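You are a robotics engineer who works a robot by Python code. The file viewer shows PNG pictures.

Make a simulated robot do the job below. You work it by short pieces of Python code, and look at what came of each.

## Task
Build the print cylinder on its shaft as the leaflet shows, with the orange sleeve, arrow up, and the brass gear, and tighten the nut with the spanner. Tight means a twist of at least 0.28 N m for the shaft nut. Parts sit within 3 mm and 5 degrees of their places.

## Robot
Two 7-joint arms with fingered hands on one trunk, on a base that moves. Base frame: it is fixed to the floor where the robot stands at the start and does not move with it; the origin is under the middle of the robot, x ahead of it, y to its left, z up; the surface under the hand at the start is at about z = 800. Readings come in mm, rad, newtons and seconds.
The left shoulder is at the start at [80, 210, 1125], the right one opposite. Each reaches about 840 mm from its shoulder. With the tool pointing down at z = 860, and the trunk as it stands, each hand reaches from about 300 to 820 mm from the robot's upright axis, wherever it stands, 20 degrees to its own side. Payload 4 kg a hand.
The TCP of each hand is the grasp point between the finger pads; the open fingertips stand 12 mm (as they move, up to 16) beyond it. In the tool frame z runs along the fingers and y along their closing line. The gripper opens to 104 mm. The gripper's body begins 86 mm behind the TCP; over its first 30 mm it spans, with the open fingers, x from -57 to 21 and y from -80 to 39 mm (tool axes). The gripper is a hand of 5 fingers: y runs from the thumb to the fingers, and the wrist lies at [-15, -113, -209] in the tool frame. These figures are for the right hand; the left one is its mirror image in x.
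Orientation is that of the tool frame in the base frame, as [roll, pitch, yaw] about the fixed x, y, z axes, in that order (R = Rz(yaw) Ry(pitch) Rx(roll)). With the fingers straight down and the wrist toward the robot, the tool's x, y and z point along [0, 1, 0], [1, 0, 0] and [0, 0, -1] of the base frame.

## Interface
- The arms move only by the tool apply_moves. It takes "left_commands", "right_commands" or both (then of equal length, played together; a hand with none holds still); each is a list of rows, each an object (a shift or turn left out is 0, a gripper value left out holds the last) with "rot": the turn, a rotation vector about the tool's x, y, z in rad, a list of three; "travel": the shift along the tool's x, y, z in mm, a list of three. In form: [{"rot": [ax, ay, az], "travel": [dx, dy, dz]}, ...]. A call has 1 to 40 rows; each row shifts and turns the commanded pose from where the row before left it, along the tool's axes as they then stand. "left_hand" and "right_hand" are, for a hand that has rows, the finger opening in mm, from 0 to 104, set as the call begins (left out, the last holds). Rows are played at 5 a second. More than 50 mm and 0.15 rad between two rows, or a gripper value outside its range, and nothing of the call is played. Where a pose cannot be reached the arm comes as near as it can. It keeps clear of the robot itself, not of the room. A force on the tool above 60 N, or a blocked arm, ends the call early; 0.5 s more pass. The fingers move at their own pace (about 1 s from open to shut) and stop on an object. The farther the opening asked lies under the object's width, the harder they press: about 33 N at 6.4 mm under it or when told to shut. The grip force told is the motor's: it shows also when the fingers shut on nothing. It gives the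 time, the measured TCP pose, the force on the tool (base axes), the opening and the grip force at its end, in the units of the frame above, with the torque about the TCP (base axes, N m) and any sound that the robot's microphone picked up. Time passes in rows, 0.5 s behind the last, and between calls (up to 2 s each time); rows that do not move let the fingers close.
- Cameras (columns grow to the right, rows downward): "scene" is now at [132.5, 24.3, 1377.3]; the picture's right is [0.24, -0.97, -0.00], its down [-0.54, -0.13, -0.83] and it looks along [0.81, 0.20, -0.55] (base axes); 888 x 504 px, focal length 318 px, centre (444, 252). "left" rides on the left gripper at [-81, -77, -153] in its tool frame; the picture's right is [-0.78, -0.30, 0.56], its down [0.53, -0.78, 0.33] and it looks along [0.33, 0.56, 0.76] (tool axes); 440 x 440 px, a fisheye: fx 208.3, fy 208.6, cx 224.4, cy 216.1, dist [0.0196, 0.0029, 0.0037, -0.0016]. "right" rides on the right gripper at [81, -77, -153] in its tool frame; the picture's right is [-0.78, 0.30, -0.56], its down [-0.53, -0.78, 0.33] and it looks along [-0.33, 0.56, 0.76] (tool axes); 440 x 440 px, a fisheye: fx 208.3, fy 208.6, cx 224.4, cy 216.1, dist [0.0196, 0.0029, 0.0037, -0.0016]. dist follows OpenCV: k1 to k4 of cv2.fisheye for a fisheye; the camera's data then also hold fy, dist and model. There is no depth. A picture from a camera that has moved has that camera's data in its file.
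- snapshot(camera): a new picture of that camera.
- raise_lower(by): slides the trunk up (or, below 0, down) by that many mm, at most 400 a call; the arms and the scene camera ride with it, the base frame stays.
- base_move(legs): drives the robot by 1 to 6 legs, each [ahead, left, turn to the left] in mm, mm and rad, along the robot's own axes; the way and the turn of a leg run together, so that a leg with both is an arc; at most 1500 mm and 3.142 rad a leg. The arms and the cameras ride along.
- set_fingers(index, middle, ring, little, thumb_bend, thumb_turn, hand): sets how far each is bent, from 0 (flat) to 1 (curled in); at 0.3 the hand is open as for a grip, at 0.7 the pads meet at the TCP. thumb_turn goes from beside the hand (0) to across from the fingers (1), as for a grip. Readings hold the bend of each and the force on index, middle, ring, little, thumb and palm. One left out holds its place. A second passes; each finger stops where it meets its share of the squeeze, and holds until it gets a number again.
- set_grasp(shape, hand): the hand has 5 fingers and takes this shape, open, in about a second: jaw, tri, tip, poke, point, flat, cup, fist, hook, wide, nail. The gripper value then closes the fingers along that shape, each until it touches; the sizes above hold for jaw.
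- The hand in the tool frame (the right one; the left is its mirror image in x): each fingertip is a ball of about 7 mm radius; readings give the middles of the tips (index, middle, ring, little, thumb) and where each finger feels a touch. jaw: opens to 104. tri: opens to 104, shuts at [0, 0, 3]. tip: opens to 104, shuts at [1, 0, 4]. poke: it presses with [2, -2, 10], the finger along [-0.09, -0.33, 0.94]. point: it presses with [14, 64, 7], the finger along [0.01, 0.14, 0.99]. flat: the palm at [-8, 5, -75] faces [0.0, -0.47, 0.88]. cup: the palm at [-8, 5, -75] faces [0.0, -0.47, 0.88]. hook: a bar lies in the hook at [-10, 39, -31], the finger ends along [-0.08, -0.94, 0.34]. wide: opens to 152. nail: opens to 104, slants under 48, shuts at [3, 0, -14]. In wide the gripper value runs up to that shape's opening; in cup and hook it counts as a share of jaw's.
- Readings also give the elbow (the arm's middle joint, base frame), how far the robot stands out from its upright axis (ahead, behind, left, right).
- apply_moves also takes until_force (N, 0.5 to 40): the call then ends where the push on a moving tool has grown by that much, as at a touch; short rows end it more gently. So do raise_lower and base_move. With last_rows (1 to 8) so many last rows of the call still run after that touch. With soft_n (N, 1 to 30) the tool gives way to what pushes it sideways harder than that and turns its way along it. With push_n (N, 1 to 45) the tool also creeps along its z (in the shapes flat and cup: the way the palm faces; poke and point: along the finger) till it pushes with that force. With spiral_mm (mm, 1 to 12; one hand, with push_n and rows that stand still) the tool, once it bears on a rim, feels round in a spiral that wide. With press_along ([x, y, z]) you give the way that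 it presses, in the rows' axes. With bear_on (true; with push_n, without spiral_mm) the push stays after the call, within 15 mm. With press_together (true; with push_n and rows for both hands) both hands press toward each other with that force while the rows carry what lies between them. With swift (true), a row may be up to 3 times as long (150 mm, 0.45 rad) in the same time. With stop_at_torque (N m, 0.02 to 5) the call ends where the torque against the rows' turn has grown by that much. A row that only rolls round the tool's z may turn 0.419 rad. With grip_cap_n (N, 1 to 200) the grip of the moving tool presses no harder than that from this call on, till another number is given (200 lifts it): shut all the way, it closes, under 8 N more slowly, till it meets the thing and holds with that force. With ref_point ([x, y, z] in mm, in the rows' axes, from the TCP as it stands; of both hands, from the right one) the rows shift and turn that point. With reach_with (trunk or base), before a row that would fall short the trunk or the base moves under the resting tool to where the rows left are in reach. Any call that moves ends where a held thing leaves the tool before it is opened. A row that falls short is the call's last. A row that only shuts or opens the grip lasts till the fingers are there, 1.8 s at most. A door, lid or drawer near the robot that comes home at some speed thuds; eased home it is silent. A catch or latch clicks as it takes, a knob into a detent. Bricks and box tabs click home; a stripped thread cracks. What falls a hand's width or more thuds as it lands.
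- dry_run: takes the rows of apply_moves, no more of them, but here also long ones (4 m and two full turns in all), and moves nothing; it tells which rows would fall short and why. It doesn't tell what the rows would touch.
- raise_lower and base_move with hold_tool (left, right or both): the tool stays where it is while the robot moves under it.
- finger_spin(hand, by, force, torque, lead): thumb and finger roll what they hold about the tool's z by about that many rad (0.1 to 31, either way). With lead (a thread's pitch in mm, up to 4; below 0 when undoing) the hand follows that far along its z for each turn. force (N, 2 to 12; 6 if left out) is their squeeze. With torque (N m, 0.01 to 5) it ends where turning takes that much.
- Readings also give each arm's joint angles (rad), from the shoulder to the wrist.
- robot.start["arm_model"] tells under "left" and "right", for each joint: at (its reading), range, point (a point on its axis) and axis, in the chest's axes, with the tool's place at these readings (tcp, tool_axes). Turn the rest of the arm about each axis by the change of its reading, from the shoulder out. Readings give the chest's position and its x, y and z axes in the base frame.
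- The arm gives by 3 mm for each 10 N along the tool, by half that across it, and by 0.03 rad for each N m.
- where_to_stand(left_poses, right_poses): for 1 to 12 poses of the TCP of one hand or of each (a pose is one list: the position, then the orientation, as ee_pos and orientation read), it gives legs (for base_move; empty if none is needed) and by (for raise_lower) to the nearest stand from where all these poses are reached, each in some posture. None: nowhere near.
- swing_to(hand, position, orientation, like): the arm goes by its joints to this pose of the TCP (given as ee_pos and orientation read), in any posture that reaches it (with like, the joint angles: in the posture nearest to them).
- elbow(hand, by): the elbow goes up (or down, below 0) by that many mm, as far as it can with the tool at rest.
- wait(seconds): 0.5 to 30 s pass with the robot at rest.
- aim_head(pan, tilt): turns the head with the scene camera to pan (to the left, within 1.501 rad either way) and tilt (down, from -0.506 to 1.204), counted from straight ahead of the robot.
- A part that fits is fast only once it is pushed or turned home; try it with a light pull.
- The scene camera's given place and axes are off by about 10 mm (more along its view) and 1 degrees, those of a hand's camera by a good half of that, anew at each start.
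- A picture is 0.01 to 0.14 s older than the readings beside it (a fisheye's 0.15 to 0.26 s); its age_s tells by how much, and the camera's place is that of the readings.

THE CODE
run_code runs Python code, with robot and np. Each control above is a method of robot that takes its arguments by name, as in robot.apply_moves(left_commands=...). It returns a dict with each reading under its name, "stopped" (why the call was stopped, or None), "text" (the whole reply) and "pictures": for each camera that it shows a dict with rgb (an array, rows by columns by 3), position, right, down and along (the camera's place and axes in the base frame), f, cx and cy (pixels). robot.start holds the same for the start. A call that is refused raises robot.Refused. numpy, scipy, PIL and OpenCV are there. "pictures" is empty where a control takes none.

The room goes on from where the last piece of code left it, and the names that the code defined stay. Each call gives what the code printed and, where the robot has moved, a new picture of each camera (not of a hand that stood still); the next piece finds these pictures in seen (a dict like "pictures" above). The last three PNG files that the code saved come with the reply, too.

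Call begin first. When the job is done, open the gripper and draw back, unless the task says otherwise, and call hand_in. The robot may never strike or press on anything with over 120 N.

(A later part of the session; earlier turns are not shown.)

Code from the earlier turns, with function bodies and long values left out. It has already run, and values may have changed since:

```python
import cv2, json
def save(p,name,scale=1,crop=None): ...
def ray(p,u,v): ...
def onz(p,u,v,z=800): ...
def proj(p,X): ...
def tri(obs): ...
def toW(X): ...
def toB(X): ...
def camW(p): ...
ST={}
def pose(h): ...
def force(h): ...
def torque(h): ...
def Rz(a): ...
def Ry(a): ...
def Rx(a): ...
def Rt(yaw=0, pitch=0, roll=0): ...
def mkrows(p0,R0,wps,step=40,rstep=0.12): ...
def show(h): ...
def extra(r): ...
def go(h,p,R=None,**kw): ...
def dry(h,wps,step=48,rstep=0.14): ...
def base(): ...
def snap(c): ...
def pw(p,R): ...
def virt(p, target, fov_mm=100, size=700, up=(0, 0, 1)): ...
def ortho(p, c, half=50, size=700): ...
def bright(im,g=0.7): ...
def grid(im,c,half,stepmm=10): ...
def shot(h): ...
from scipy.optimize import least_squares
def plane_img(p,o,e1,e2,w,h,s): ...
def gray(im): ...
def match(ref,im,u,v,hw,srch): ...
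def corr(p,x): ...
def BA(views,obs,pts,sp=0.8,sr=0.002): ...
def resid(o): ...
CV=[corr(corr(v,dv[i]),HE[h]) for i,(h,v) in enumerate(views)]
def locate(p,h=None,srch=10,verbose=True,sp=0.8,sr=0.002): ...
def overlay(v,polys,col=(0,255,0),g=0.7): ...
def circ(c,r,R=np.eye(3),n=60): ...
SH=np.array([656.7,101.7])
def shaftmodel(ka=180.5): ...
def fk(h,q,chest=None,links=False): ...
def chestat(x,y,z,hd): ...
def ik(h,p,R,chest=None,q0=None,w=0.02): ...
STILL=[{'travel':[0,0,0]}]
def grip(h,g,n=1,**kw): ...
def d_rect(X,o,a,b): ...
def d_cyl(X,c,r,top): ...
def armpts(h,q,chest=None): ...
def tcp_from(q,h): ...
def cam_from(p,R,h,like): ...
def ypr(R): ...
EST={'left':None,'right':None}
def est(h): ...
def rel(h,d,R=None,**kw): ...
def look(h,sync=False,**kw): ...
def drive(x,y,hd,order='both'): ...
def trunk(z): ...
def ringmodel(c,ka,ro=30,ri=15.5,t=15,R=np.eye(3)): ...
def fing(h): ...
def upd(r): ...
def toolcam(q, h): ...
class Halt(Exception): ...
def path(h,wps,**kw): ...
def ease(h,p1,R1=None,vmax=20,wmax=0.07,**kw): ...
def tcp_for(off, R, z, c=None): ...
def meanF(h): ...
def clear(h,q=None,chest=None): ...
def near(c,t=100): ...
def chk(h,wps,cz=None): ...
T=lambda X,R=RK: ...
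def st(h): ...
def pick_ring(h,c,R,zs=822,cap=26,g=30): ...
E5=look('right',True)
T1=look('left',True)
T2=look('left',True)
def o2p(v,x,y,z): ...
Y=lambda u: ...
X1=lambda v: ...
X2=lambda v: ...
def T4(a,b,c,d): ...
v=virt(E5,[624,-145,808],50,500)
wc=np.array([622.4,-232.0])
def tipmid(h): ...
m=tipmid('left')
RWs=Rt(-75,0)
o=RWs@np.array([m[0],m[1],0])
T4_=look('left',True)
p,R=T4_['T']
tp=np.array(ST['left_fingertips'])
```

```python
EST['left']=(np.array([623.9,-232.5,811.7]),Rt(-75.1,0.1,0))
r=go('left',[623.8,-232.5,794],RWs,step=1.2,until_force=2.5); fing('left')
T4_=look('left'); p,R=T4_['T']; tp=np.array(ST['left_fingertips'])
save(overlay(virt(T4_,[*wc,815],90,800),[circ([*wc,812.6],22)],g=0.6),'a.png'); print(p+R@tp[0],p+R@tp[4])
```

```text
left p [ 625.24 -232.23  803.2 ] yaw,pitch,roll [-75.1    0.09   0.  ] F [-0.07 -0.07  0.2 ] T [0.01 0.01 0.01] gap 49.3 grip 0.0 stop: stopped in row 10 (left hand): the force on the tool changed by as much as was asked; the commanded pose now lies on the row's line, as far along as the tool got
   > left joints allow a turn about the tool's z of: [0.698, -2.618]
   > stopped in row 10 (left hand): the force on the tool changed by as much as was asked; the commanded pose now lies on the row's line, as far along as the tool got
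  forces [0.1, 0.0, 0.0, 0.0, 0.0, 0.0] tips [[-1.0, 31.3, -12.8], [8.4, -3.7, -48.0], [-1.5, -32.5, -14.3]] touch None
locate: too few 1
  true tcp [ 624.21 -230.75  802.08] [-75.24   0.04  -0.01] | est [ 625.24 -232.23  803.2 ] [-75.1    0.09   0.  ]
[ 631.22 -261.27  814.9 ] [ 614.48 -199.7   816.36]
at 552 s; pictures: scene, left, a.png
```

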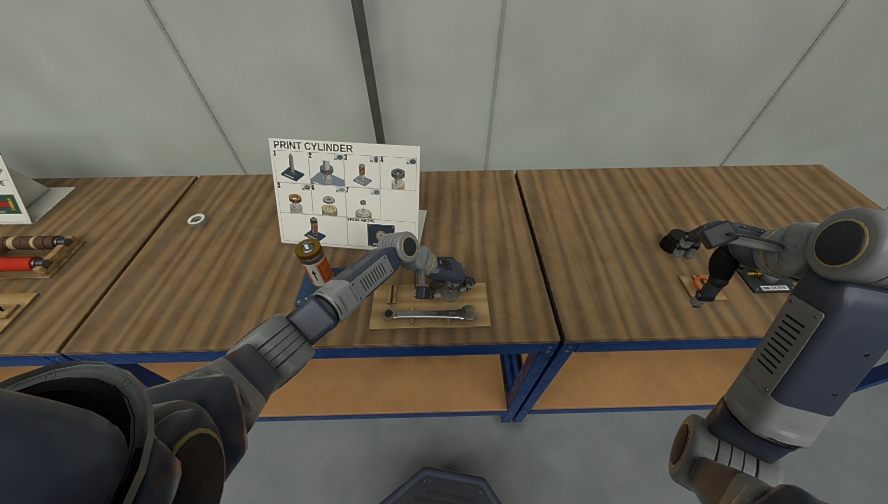

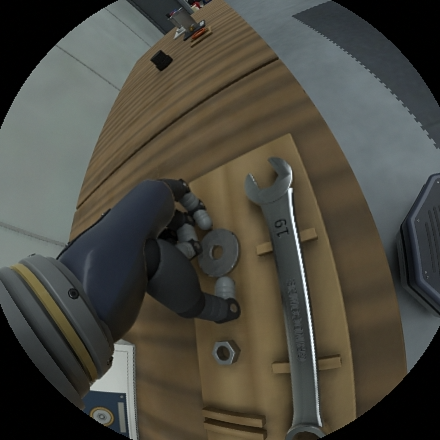

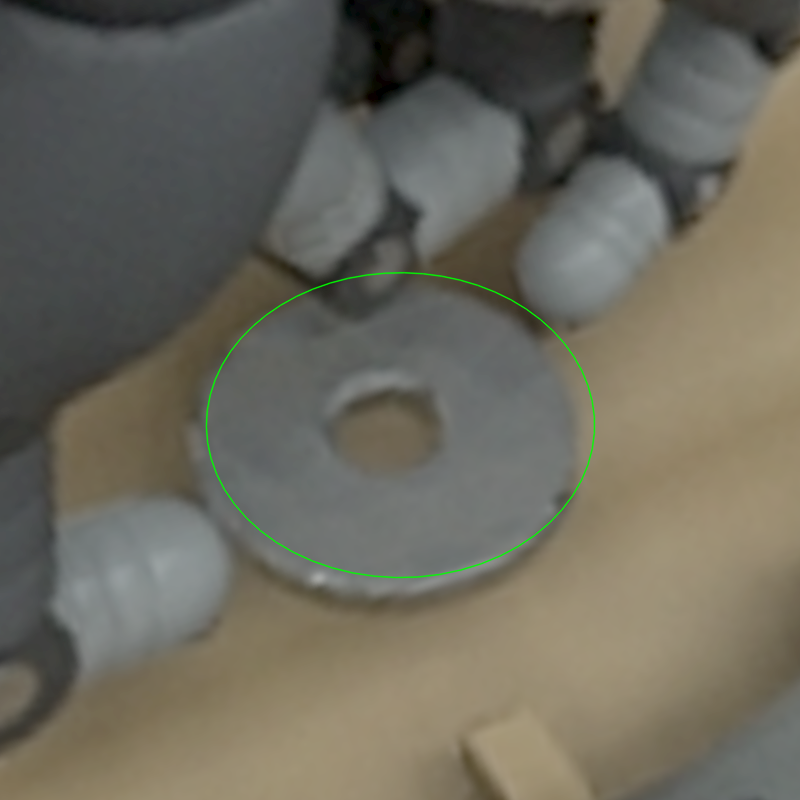

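```python
r=upd(robot.apply_moves(left_commands=STILL*3,push_n=3)); show('left'); extra(r); fing('left')
r=upd(robot.apply_moves(left_commands=STILL*8,left_hand=0,grip_cap_n=6,push_n=3)); show('left'); extra(r); fing('left')
EST['left']=None
G=[snap('left')]
rel('left',[0,0,10],step=3,tail=3); fing('left')
G.append(snap('left'))
save(np.hstack([bright(virt(toolcam(b,'left'),[0,0,10],90,720)['rgb'],0.6) for b in G]),'a.png')
```

```text
left p [ 625.23 -232.65  802.9 ] yaw,pitch,roll [-75.1    0.09   0.  ] F [-0.12  0.71  2.5 ] T [ 0.03 -0.03 -0.02] gap 48.7 grip 0.0 stop: None
   > left_mean force: [0.12, 0.6, 2.63]
   > left_touch: [[-4.4, 29.1, -5.1], -, -, -, [3.1, -27.4, -5.3]]
   > right_mean force: [0.21, -0.11, -0.2]
   > left joints allow a turn about the tool's z of: [0.698, -2.618]
  forces [0.8, 0.0, 0.0, 0.0, 2.3, 0.0] tips [[-0.6, 31.4, -13.0], [8.4, -3.7, -48.0], [-1.5, -32.5, -14.3]] touch [[-4.4, 29.1, -5.1], None, None, None, [3.1, -27.4, -5.3]]
left p [ 625.37 -232.52  800.9 ] yaw,pitch,roll [-75.1    0.15   0.  ] F [ 0.57 -0.02  3.8 ] T [-0.01  0.01 -0.05] gap 39.7 grip 6.1 stop: None
   > left_mean force: [-0.03, 0.18, 2.52]
   > left_touch: [[-1.7, 22.9, -12.4], -, -, -, [-1.0, -22.0, -12.2]]
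   > right_mean force: [0.23, -0.18, 0.06]
   > left joints allow a turn about the tool's z of: [0.698, -2.618]
  forces [6.7, 0.0, 0.0, 0.0, 6.5, 0.0] tips [[-2.2, 26.1, -14.3], [9.0, -3.4, -57.7], [-0.3, -27.3, -14.8]] touch [[-1.7, 22.9, -12.4], None, None, None, [-1.0, -22.0, -12.2]]
left p [ 624.77 -231.44  809.8 ] yaw,pitch,roll [-75.1    0.09   0.  ] F [-0.34  0.36  0.1 ] T [0.   0.01 0.01] gap 37.2 grip 6.2 stop: None
   > left_mean force: [-0.24, 0.05, -0.45]
   > left_touch: [[-0.9, 22.0, -8.5], -, -, -, [0.6, -22.1, -8.0]]
   > right_mean force: [0.03, 0.62, 0.01]
   > left joints allow a turn about the tool's z of: [0.698, -2.618]
  forces [4.6, 0.0, 0.1, 0.0, 4.4, 0.1] tips [[-2.2, 26.1, -14.3], [9.2, -4.0, -58.9], [-1.8, -27.1, -15.9]] touch [[-0.9, 22.0, -8.5], None, None, None, [0.6, -22.1, -8.0]]
at 557 s; pictures: scene, left, a.png
```

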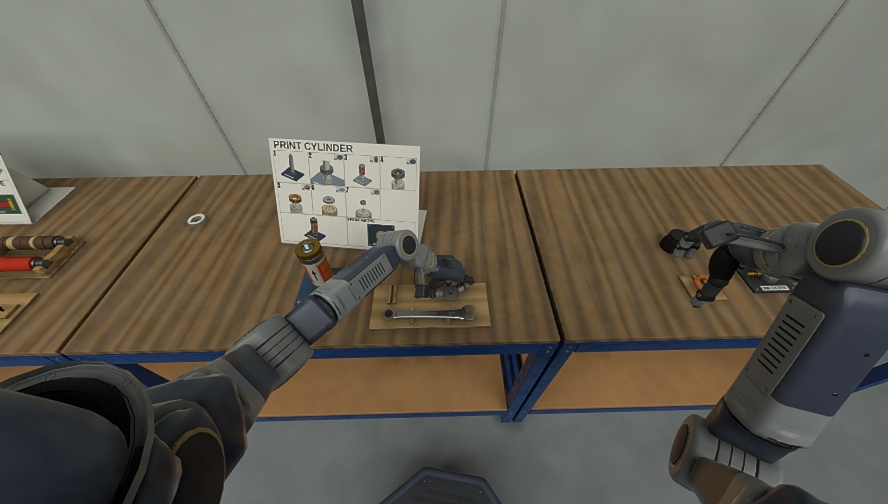

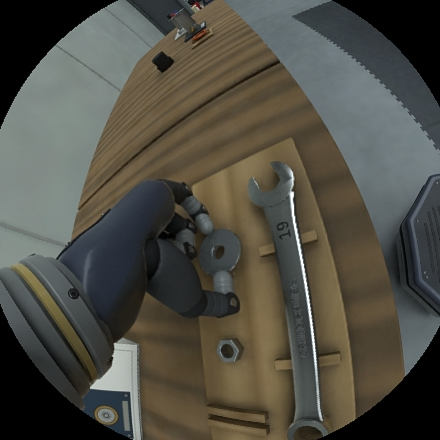

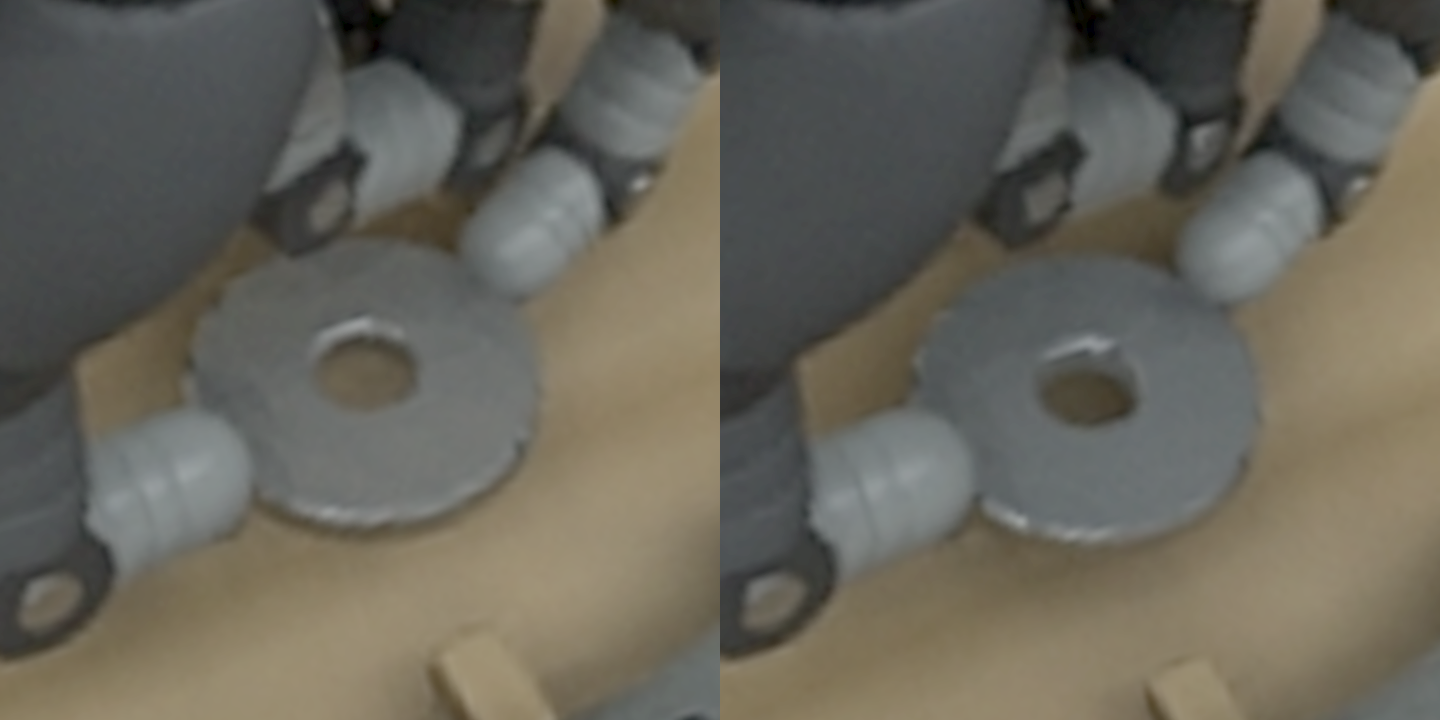

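```python
r=upd(robot.wait(seconds=4)); fing('left')
rel('left',[0,0,8],step=3,tail=3); fing('left')
G.append(snap('left'))
def edgefit(v,model,x0,srch=9,it=4,mask=None,prior=None,pol=None):
    # model(x)-> list of closed polylines (3-D); fit to image edges along the normals
    g=cv2.GaussianBlur(v['rgb'].astype(np.float32),(0,0),2.0); x=np.array(x0,float)
    from scipy.ndimage import map_coordinates
    for k in range(it):
        Q=[];N=[];I=[];Wt=[];base_=0
        for P in model(x):
            uv=proj(v,P); t=np.gradient(uv,axis=0); t/=np.linalg.norm(t,axis=1)[:,None]; n=np.stack([t[:,1],-t[:,0]],1)
            s=np.arange(-srch,srch+.1,.5)
            for i in range(len(uv)):
                if mask is not None and not mask(uv[i]): continue
                pts_=uv[i]+s[:,None]*n[i]
                pr=np.stack([map_coordinates(g[...,c],[pts_[:,1],pts_[:,0]],order=1) for c in range(3)],1)
                d=np.linalg.norm(np.gradient(pr,axis=0),axis=1); j=d.argmax()
                if 0<j<len(s)-1: Q.append(pts_[j]);N.append(n[i]);I.append(base_+i);Wt.append(min(d[j],1.0))
            base_+=len(uv)
        Q,N,I,Wt=map(np.array,(Q,N,I,Wt))
        def f(x):
            uv=proj(v,np.vstack(model(x)))[I]; r=((uv-Q)*N).sum(1)*Wt
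            return r if prior is None else np.concatenate([r,prior(x)])
        s_=least_squares(f,x,loss='cauchy',f_scale=2); x=s_.x; srch=max(5,srch*0.7)
    return x,np.median(abs(s_.fun))
def wmodel(x): 
    R=Rx(x[3])@Ry(x[4]); return [circ(x[:3],22,R),circ(x[:3],7,R,30)]
ims=[]
for b in G:
    v=virt(toolcam(b,'left'),[0,0,10],80,600); ims.append(grid(bright(ortho(toolcam(b,'left'),[0,0,10],35,600),0.6),[0,0],35,5))
save(np.hstack(ims),'a.png')
```

```text
forces [4.5, 0.1, 0.0, 0.0, 4.5, 0.0] tips [[-2.2, 26.1, -14.3], [9.2, -4.0, -58.9], [-1.8, -27.1, -15.9]] touch [[-0.4, 21.7, -8.1], None, None, None, [-0.1, -22.0, -7.9]]
left p [ 624.39 -232.34  817.8 ] yaw,pitch,roll [-75.1    0.09   0.  ] F [ 0.13 -0.43 -1.  ] T [-0.01 -0.04  0.  ] gap 37.2 grip 5.8 stop: None
   > left_mean force: [0.13, -0.3, -0.18]
   > left_touch: [[-0.8, 22.3, -8.6], -, -, -, [0.5, -22.0, -7.9]]
   > right_mean force: [-0.08, -0.12, -0.28]
   > left joints allow a turn about the tool's z of: [0.698, -2.618]
  forces [4.5, 0.0, 0.0, 0.0, 4.5, 0.0] tips [[-2.2, 26.1, -14.3], [9.2, -4.0, -58.9], [-1.8, -27.1, -15.9]] touch [[-0.8, 22.3, -8.6], None, None, None, [0.5, -22.0, -7.9]]
at 562 s; pictures: scene, left, a.png
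```

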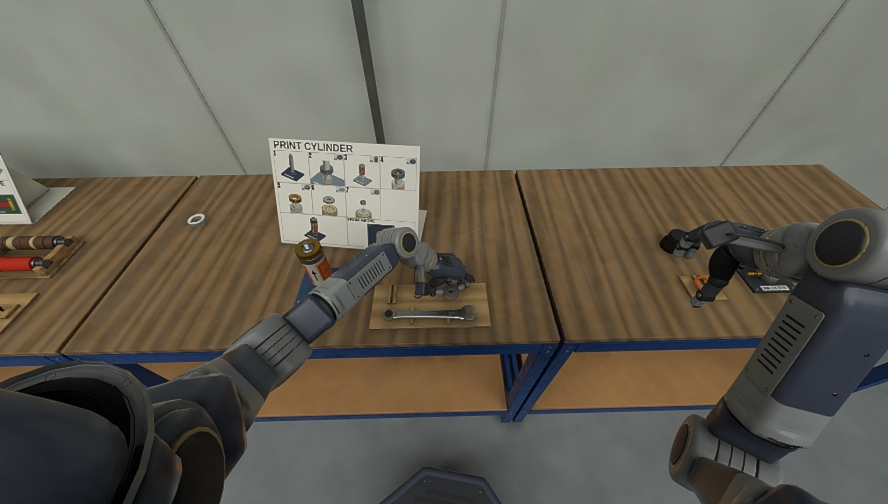

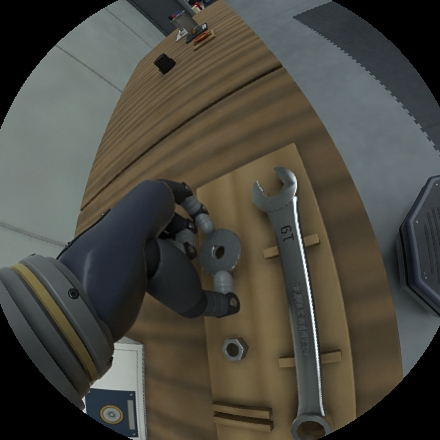

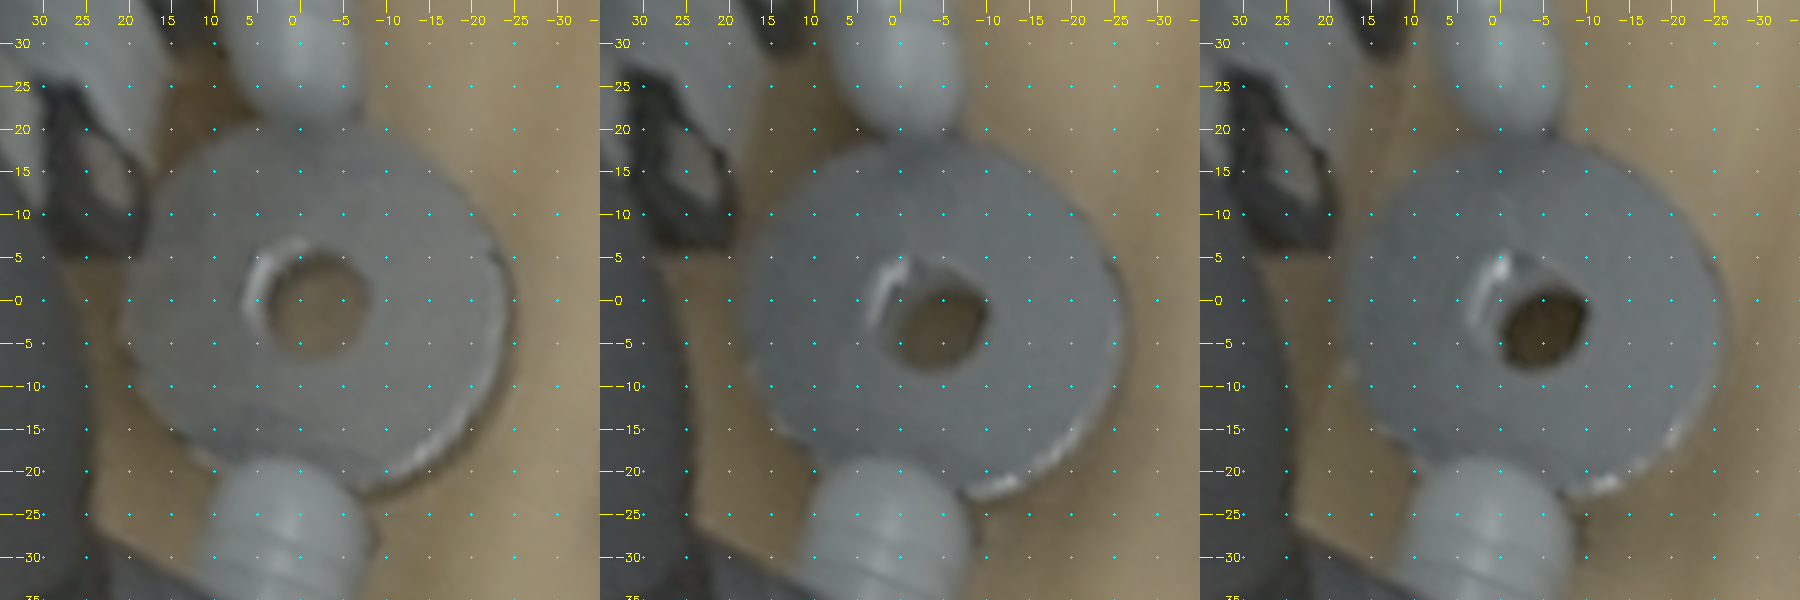

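```python
ease('left',[625,-200,1020],Rt(-60,0),vmax=12); fing('left'); st('left')
RP=Rt(-45,0); OFF=(-0.2,-1.6)
chk('left',[(tcp_for(OFF,RP,z),RP) for z in(1020,962)])
ease('left',tcp_for(OFF,RP,1020),RP,vmax=14); fing('left'); st('left')
ease('left',tcp_for(OFF,RP,988),RP,vmax=8,tail=2); 
C1=look('left',True)
chk('right',[([560,-300,1050],Rt(30,15)),([660,-60,990],Rt(55,25))])
```

```text
left p [ 623.77 -200.28 1020.2 ] yaw,pitch,roll [-60.21  -0.21   0.  ] F [ 0.14 -0.   -0.7 ] T [ 0.01 -0.01  0.  ] gap 36.8 grip 5.8 stop: None
   > left_touch: [[-1.4, 21.2, -7.8], -, -, -, [0.1, -22.9, -7.6]]
   > left joints allow a turn about the tool's z of: [1.745, -1.745]
  forces [6.2, 0.1, 0.0, 0.1, 6.2, 0.1] tips [[-1.8, 24.3, -13.8], [9.2, -4.0, -58.9], [-1.7, -27.7, -14.8]] touch [[-1.4, 21.2, -7.8], None, None, None, [0.1, -22.9, -7.6]]
  q [0.543, 0.965, -0.962, 1.454, 1.021, -1.367, -0.3] {} chest z 1278.0
[ 658.  103. 1020.] 0.0 [ 1.04  0.99 -0.79  1.23  1.16 -1.5  -0.77] {}
[658. 103. 962.] 0.0 [ 1.05  0.89 -0.82  1.18  1.12 -1.4  -0.86] {'shaft': (53, 'hand')}
left p [ 655.94  101.01 1019.8 ] yaw,pitch,roll [-45.08   0.09   0.11] F [-0.49  0.09 -0.7 ] T [ 0.01 -0.    0.03] gap 36.2 grip 5.6 stop: None
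   > left_touch: [[-1.0, 22.4, -6.6], -, -, -, [0.9, -21.6, -6.6]]
   > left joints allow a turn about the tool's z of: [1.396, -2.094]
  forces [5.8, 0.0, 0.1, 0.0, 5.9, 0.1] tips [[-2.3, 25.9, -12.7], [9.2, -4.0, -58.9], [-0.7, -27.2, -15.3]] touch [[-1.0, 22.4, -6.6], None, None, None, [0.9, -21.6, -6.6]]
  q [1.058, 0.988, -0.801, 1.251, 1.171, -1.497, -0.764] {} chest z 1278.4
left p [656.77 102.47 987.6 ] yaw,pitch,roll [-45.08   0.09   0.11] F [-0.23 -0.49  0.1 ] T [ 0.01 -0.05  0.02] gap 36.2 grip 5.7 stop: None
   > left_mean force: [-0.04, -0.73, -1.06]
   > left_touch: [[-0.3, 22.2, -7.7], -, -, -, [1.6, -21.0, -7.3]]
   > right_mean force: [-0.01, 0.25, 0.2]
   > left joints allow a turn about the tool's z of: [1.222, -2.269]
locate n 17 med 0.06 d [ 0.31 -0.47 -0.89  0.09  0.07  0.07]
  true tcp [657.14 101.81 987.81] [-45.15   0.12   0.1 ] | est [657.97 102.69 988.  ] [-45.  -0.   0.]
[ 560 -300 1050] 0.0 [ 0.19  0.55 -0.55  1.82  0.5  -1.37 -0.12] {}
[660 -60 990] 0.0 [-0.36  0.89 -0.48  0.87  0.92 -0.73 -0.63] {}
at 578 s; pictures: scene, left
```

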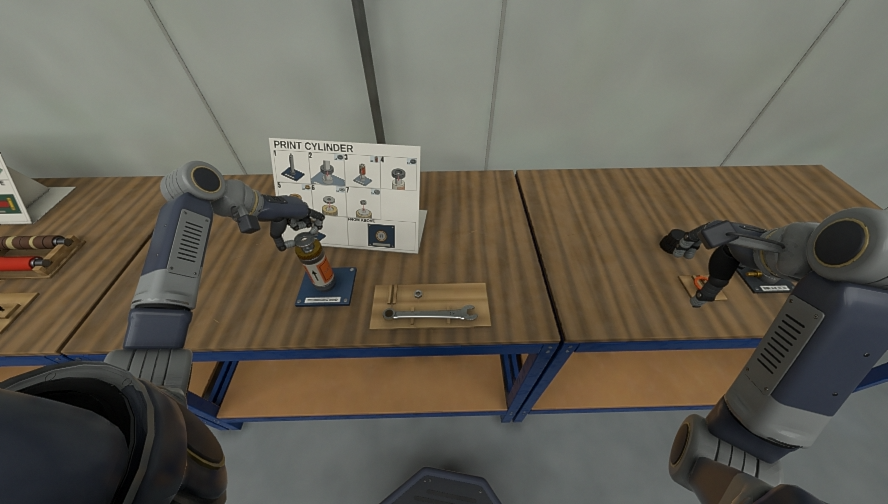

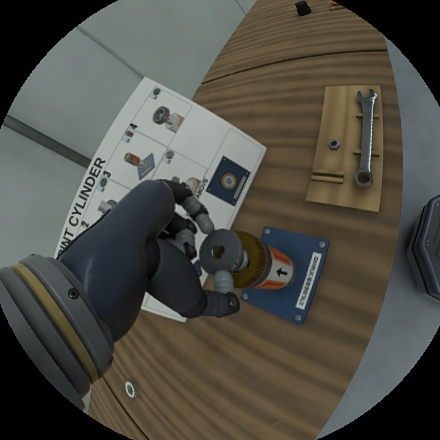

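```python
t=toolcam(C1,'left')
v=virt(t,[0,0,5],80,800)
x,e=edgefit(v,wmodel,[-0.2,-1.6,6,0,0],srch=20,it=5,prior=lambda x:[(x[0]-0.2)*8]); print(x,e)
save(np.hstack([overlay(v,wmodel(x),g=0.6),grid(bright(ortho(t,[0,0,6],35,800),0.6),[0,0],35,5)]),'a.png')
```

```text
[ 0.36 -2.32  6.24  6.32  4.78] 1.3070928306372496
at 578 s; pictures: a.png
```

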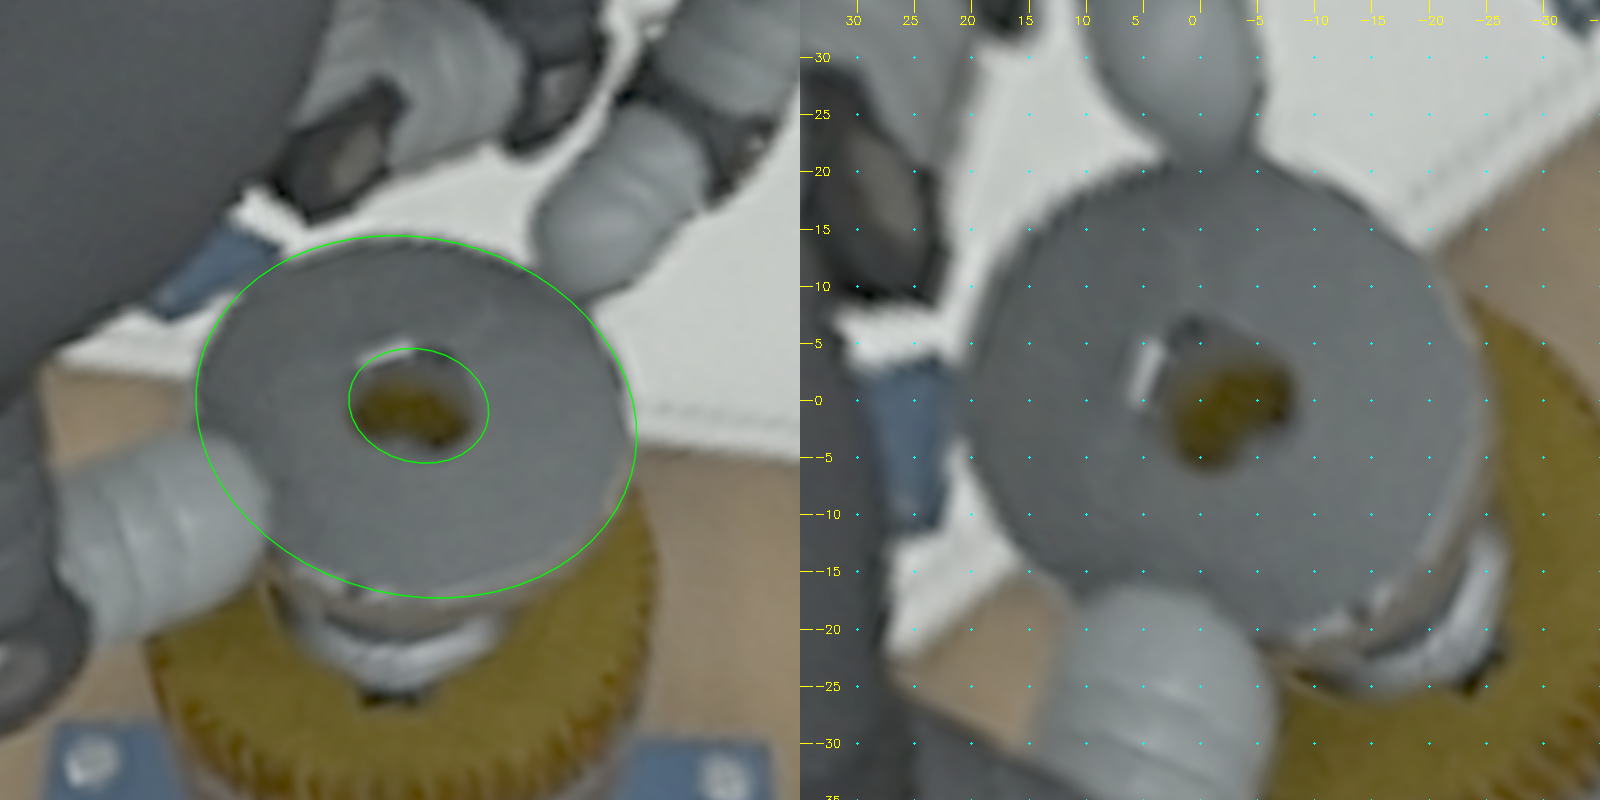

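```python
OFF=(-0.35,-2.05)
go('left',tcp_for(OFF,RP,983),RP,step=3,tail=1,quiet=True)
r=go('left',tcp_for(OFF,RP,961),RP,step=1.0,until_force=2.0,tail=1); fing('left')
C2=look('left')
save(overlay(virt(C2,[*SH,972],90,800),shaftmodel()[:1],g=0.6),'a.png')
```

```text
left p [659.44 101.96 973.9 ] yaw,pitch,roll [-45.08  -0.32  -0.34] F [ 0.49 -0.09 -1.2 ] T [0.   0.03 0.02] gap 36.7 grip 6.1 stop: stopped in row 10 (left hand): the force on the tool changed by as much as was asked; the commanded pose now lies on the row's line, as far along as the tool got
   > left_touch: [[-0.5, 21.4, -7.2], -, -, -, [0.0, -21.9, -7.5]]
   > left joints allow a turn about the tool's z of: [1.222, -2.443]
   > stopped in row 10 (left hand): the force on the tool changed by as much as was asked; the commanded pose now lies on the row's line, as far along as the tool got
  forces [5.7, 0.0, 0.0, 0.0, 5.2, 0.0] tips [[-1.5, 25.1, -13.6], [9.2, -4.0, -58.9], [-2.0, -27.3, -13.2]] touch [[-0.5, 21.4, -7.2], None, None, None, [0.0, -21.9, -7.5]]
locate n 18 med 0.04 d [-0.38 -0.38  0.5   0.01  0.03  0.03]
  true tcp [658.61 103.17 974.11] [-45.17  -0.29  -0.28] | est [659.44 101.96 973.9 ] [-45.08  -0.32  -0.34]
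at 581 s; pictures: scene, left, a.png
```

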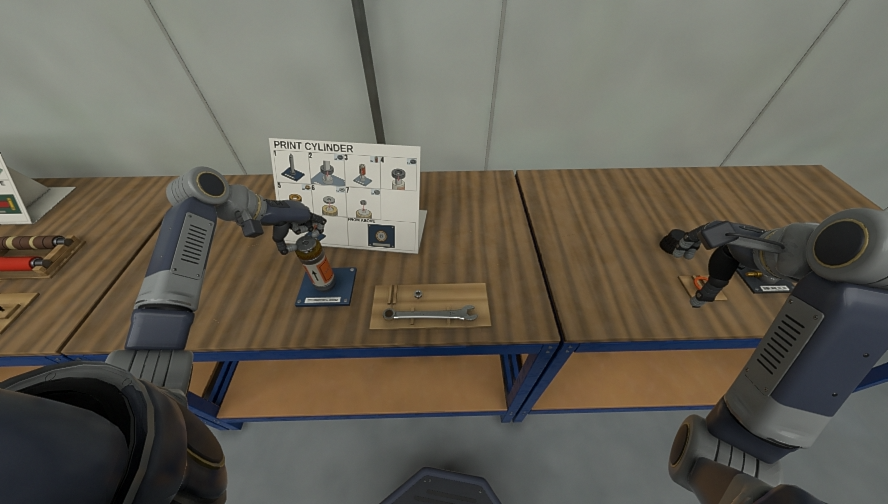

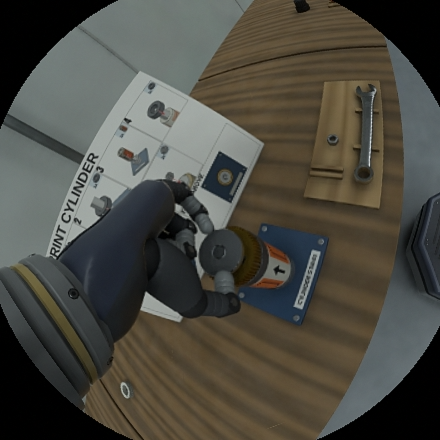

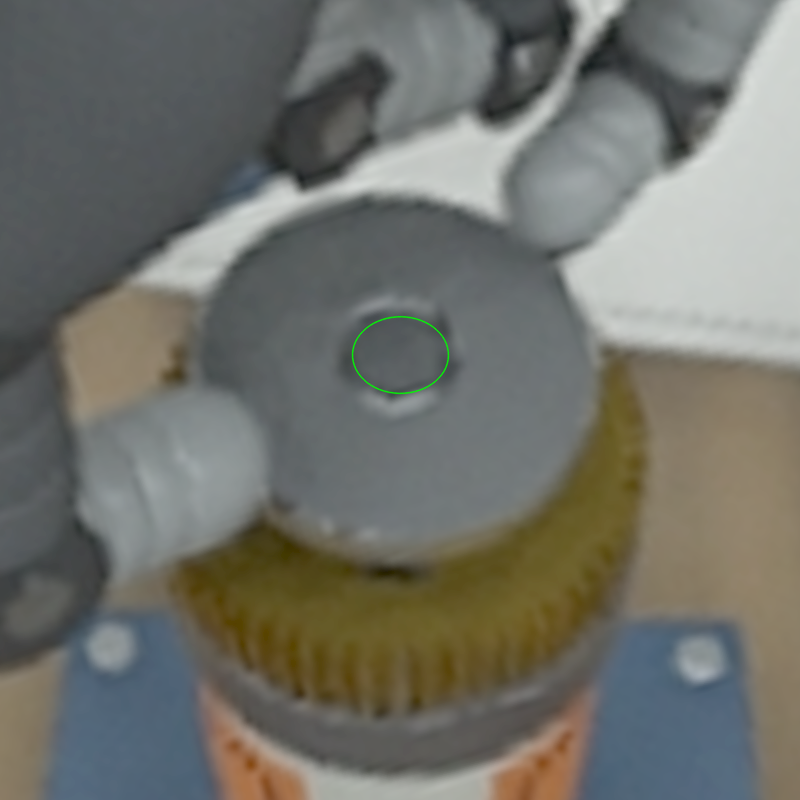

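```python
EST['left']=C2['T']
r=go('left',[658.4,102.9,961],RP,step=1.0,until_force=4.0,tail=1); fing('left')
C2=look('left')
save(overlay(virt(C2,[*SH,972],90,800),shaftmodel()[:1],g=0.6),'a.png')
```

```text
left p [657.72 103.5  962.9 ] yaw,pitch,roll [-44.97   0.03  -0.  ] F [ 0.26 -0.72  0.5 ] T [ 0.01 -0.01  0.  ] gap 36.3 grip 6.0 stop: stopped in row 15 (left hand): the force on the tool changed by as much as was asked; the commanded pose now lies on the row's line, as far along as the tool got
   > left_touch: [[-1.5, 22.7, -7.4], -, -, -, [0.0, -22.2, -7.3]]
   > left joints allow a turn about the tool's z of: [1.222, -3.491]
   > stopped in row 15 (left hand): the force on the tool changed by as much as was asked; the commanded pose now lies on the row's line, as far along as the tool got
  forces [6.3, 0.0, 0.0, 0.1, 5.8, 0.0] tips [[-2.1, 25.4, -13.2], [9.2, -4.0, -58.9], [-1.5, -27.5, -13.1]] touch [[-1.5, 22.7, -7.4], None, None, None, [0.0, -22.2, -7.3]]
locate n 18 med 0.06 d [-1.09 -0.1   0.14 -0.   -0.02 -0.06]
  true tcp [658.24 103.03 963.78] [-45.16   0.05   0.03] | est [657.72 103.5  962.9 ] [-44.97   0.03  -0.  ]
at 585 s; pictures: scene, left, a.png
```

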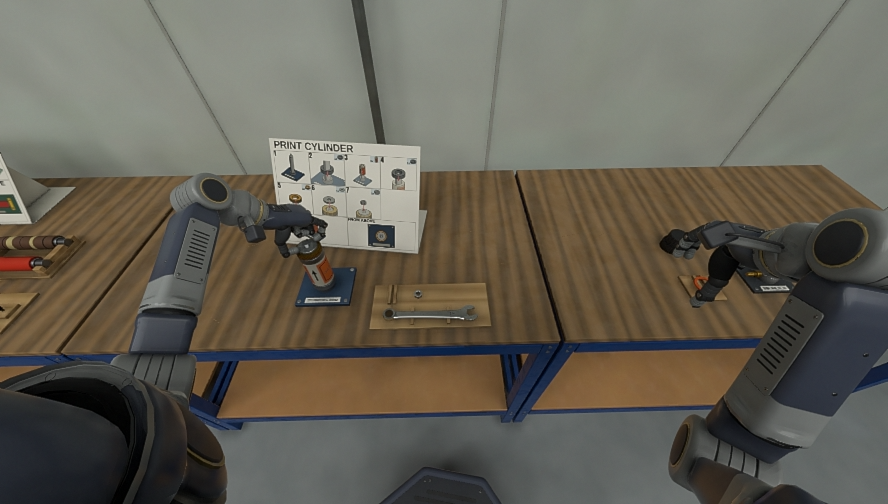

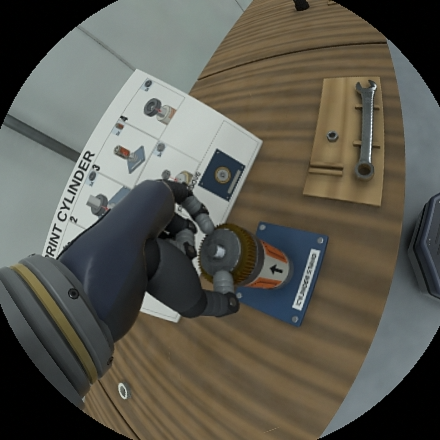

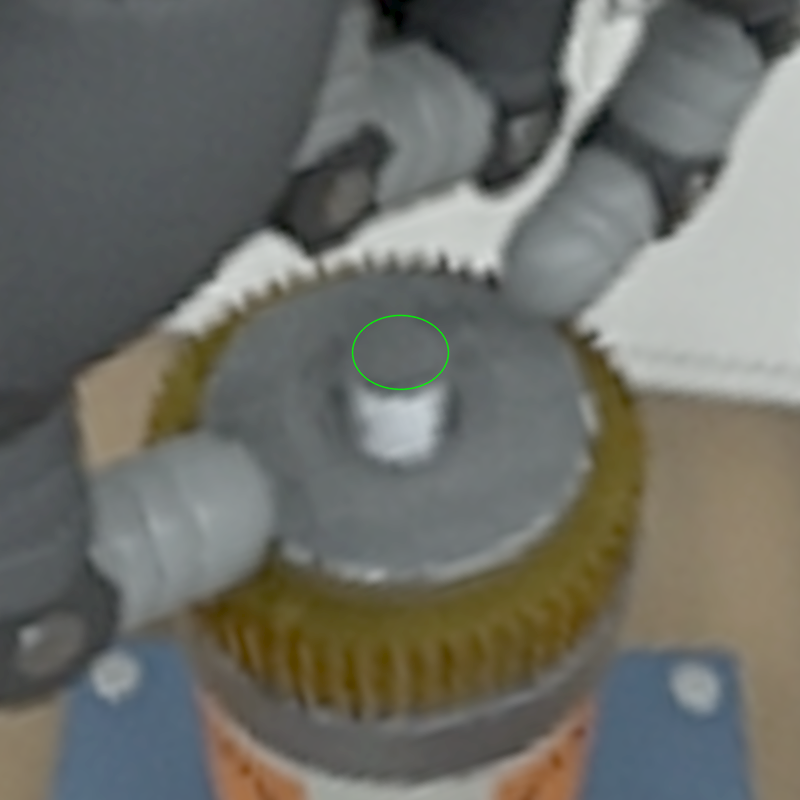

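```python
grip('left',50,4,grip_cap_n=200)
p,R=est('left')
go('left',[p[0],p[1],1015],R,step=8,until_force=5,quiet=True)
ease('left',[622,-120,1020],Rt(-30,0),vmax=30,quiet=True)
r=upd(robot.set_grasp(shape='tip',hand='left')); grip('left',34,4)
nc=np.array([622.2,-145.9]); RN=Rt(-30,0)
ease('left',[*nc,850],RN,vmax=25,tail=3); st('left'); fing('left')
N1=look('left',True)
save(grid(bright(ortho(N1,[*nc,817],25,750),0.6),nc,25,5),'a.png')
```

```text
left p [ 622.33 -144.7   849.7 ] yaw,pitch,roll [-30.3   -0.26   0.11] F [-0.04  0.92  0.3 ] T [-0.02 -0.01  0.  ] gap 35.2 grip 0.1 stop: None
   > left_mean force: [-0.17, 0.28, 0.08]
   > right_mean force: [0.3, 0.33, 0.18]
   > left joints allow a turn about the tool's z of: [1.92, -2.618]
  q [0.744, 0.538, -1.134, 1.421, 0.464, -1.014, 0.028] {'tray': (94, 'hand')} chest z 1277.8
  forces [0.0, 0.0, 0.0, 0.1, 0.0, 0.0] tips [[0.1, 23.3, 3.8], [8.9, -4.7, -47.4], [0.0, -25.2, 3.2]] touch None
locate n 10 med 0.04 d [ 0.81 -0.46 -0.46  0.04 -0.04  0.04]
  true tcp [ 622.56 -144.77  850.1 ] [-30.26  -0.24   0.16] | est [ 622.2 -145.9  850. ] [-30.  -0.   0.]
at 599 s; pictures: scene, left, a.png
```

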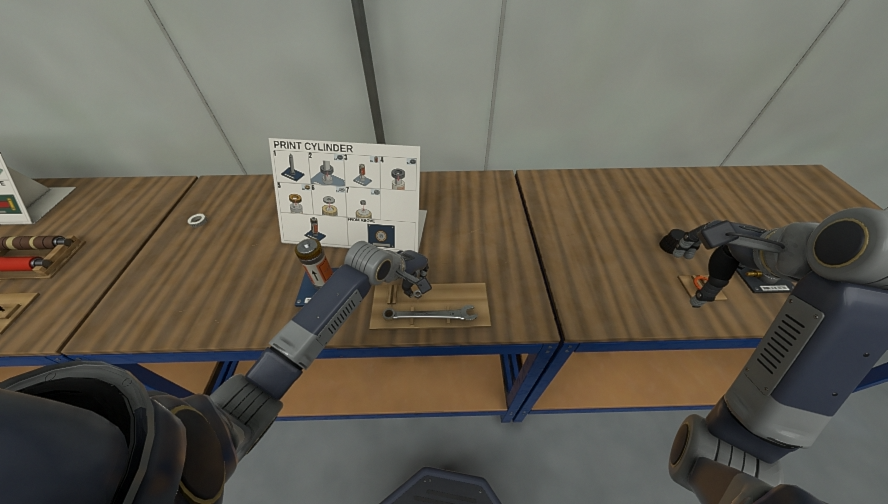

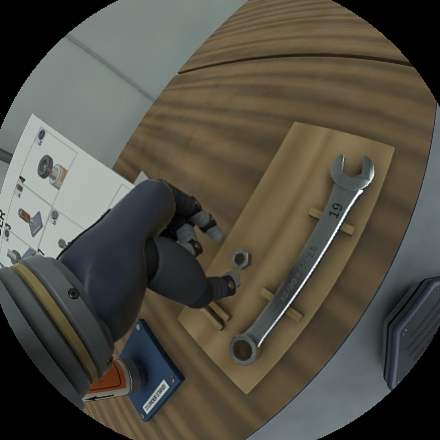

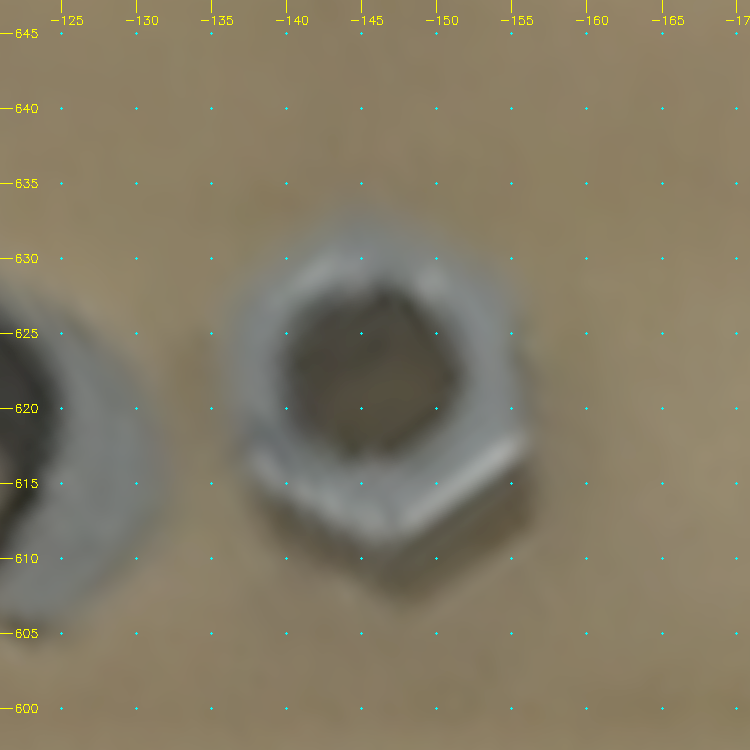

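```python
nc=np.array([622.3,-145.7]); RN=Rt(-26,0)
o=RN@np.array([0,-0.8,0]); c=nc-o[:2]
go('left',[*c,828],RN,step=6,quiet=True)
r=go('left',[*c,812],RN,step=1.2,until_force=2.5); fing('left')
r=grip('left',5,8,grip_cap_n=12); show('left'); fing('left')
G=[snap('left')]
rel('left',[0,0,10],step=3,tail=3); fing('left')
G.append(snap('left'))
save(np.hstack([grid(bright(ortho(toolcam(b,'left'),[0,0,0],25,750),0.6),[0,0],25,5) for b in G]),'a.png')
```

```text
left p [ 623.16 -147.48  820.9 ] yaw,pitch,roll [-25.83   0.09  -0.11] F [-0.06  0.5   1.2 ] T [-0.   -0.03  0.  ] gap 32.6 grip 0.1 stop: stopped in row 10 (left hand): the force on the tool changed by as much as was asked; the commanded pose now lies on the row's line, as far along as the tool got
   > left_touch: [[-3.6, 25.6, 13.1], -, -, -, -]
   > left joints allow a turn about the tool's z of: [1.745, -2.443]
   > stopped in row 10 (left hand): the force on the tool changed by as much as was asked; the commanded pose now lies on the row's line, as far along as the tool got
  forces [1.9, 0.0, 0.0, 0.0, 0.0, 0.0] tips [[0.7, 23.7, 4.5], [8.9, -4.7, -47.4], [0.0, -25.2, 3.2]] touch [[-3.6, 25.6, 13.1], None, None, None, None]
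left p [ 623.02 -147.48  819.5 ] yaw,pitch,roll [-25.83   0.09  -0.23] F [ 0.11 -0.85  2.3 ] T [-0.05 -0.02 -0.02] gap 15.8 grip 11.9 stop: None
  forces [12.3, 0.0, 0.0, 0.1, 10.4, 0.0] tips [[-0.5, 11.8, 3.7], [7.4, -1.5, -57.6], [-0.4, -17.4, 2.1]] touch [[-1.1, 9.2, 5.1], None, None, None, [0.4, -11.2, 1.7]]
left p [ 622.59 -147.89  829.  ] yaw,pitch,roll [-25.83   0.03  -0.11] F [-0.41  0.44  0.7 ] T [-0.02  0.01  0.  ] gap 15.8 grip 12.4 stop: None
   > left_mean force: [0.08, -0.1, -0.21]
   > left_touch: [[-0.8, 8.0, 3.8], -, -, -, [0.4, -11.1, 2.0]]
   > right_mean force: [-0.38, 0.02, -0.07]
   > left joints allow a turn about the tool's z of: [1.92, -2.443]
  forces [10.2, 0.0, 0.0, 0.0, 10.2, 0.0] tips [[-0.5, 11.8, 3.7], [7.4, -1.5, -57.6], [0.2, -16.0, 2.0]] touch [[-0.8, 8.0, 3.8], None, None, None, [0.4, -11.1, 2.0]]
at 607 s; pictures: scene, left, a.png
```

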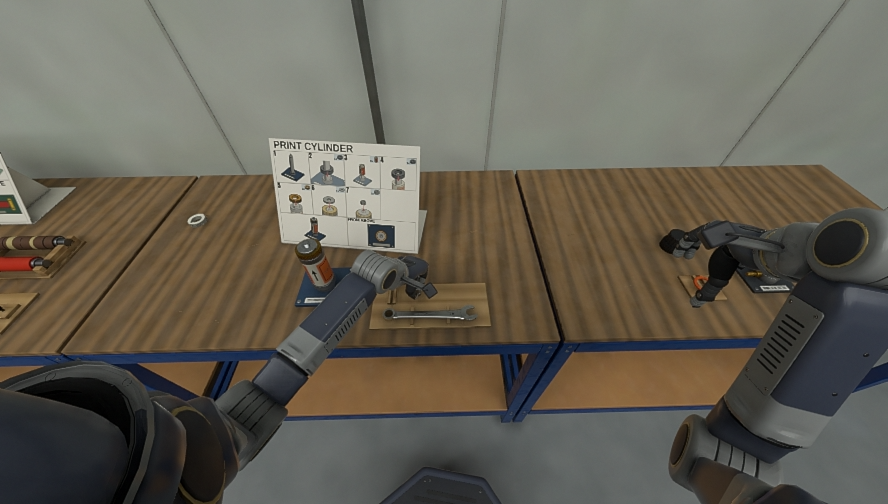

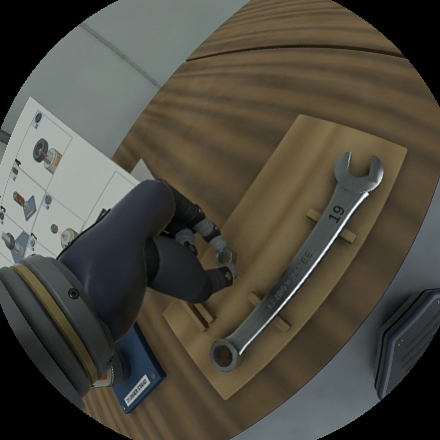

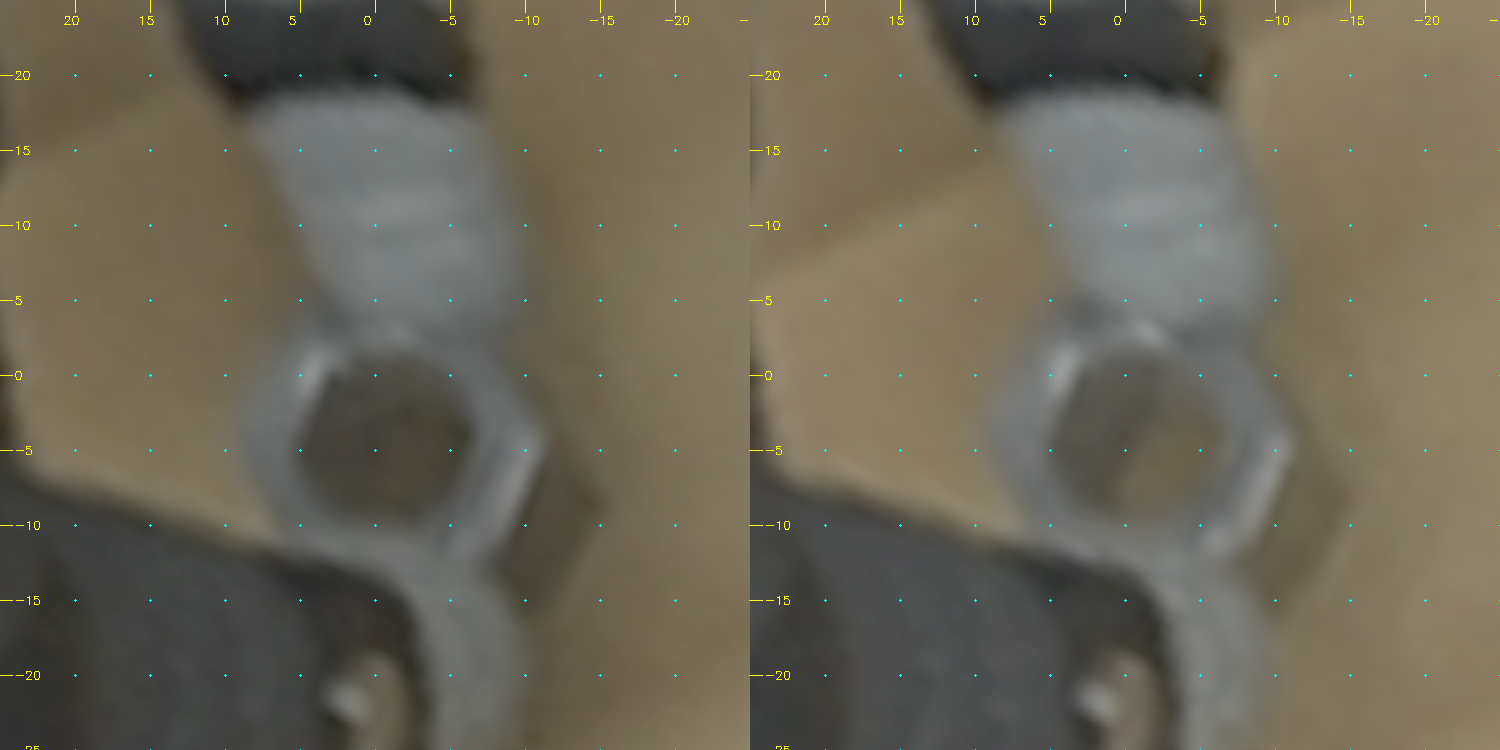

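```python
r=upd(robot.wait(seconds=5)); fing('left')
p,R=est('left')
path('left',[(p+[0,0,15],R),(p,R),(p+[15,0,0],R),(p,R)],step=15,tail=2); fing('left')
G.append(snap('left'))
save(np.hstack([grid(bright(ortho(toolcam(b,'left'),[0,0,-2.5],25,750),0.6),[0,0],25,5) for b in G[1:]]),'a.png')
```

```text
forces [10.1, 0.0, 0.0, 0.0, 10.1, 0.0] tips [[-0.5, 11.8, 3.7], [7.4, -1.5, -57.6], [0.2, -16.0, 2.0]] touch [[-1.5, 7.0, 3.8], None, None, None, [-0.2, -11.0, 2.3]]
left p [ 625.48 -148.19  829.6 ] yaw,pitch,roll [-25.83   0.03  -0.11] F [-0.35  0.08  0.4 ] T [0.01 0.01 0.  ] gap 15.8 grip 12.5 stop: None
   > left_mean force: [-0.28, 0.27, -0.11]
   > left_touch: [[-1.0, 7.7, 3.9], -, -, -, [0.0, -11.9, 2.3]]
   > right_mean force: [-0.2, 0.08, -0.05]
   > left joints allow a turn about the tool's z of: [1.745, -2.443]
  forces [10.1, 0.0, 0.0, 0.0, 10.2, 0.1] tips [[-0.5, 11.8, 3.7], [7.4, -1.5, -57.6], [0.2, -16.0, 2.0]] touch [[-1.0, 7.7, 3.9], None, None, None, [0.0, -11.9, 2.3]]
at 613 s; pictures: scene, a.png
```

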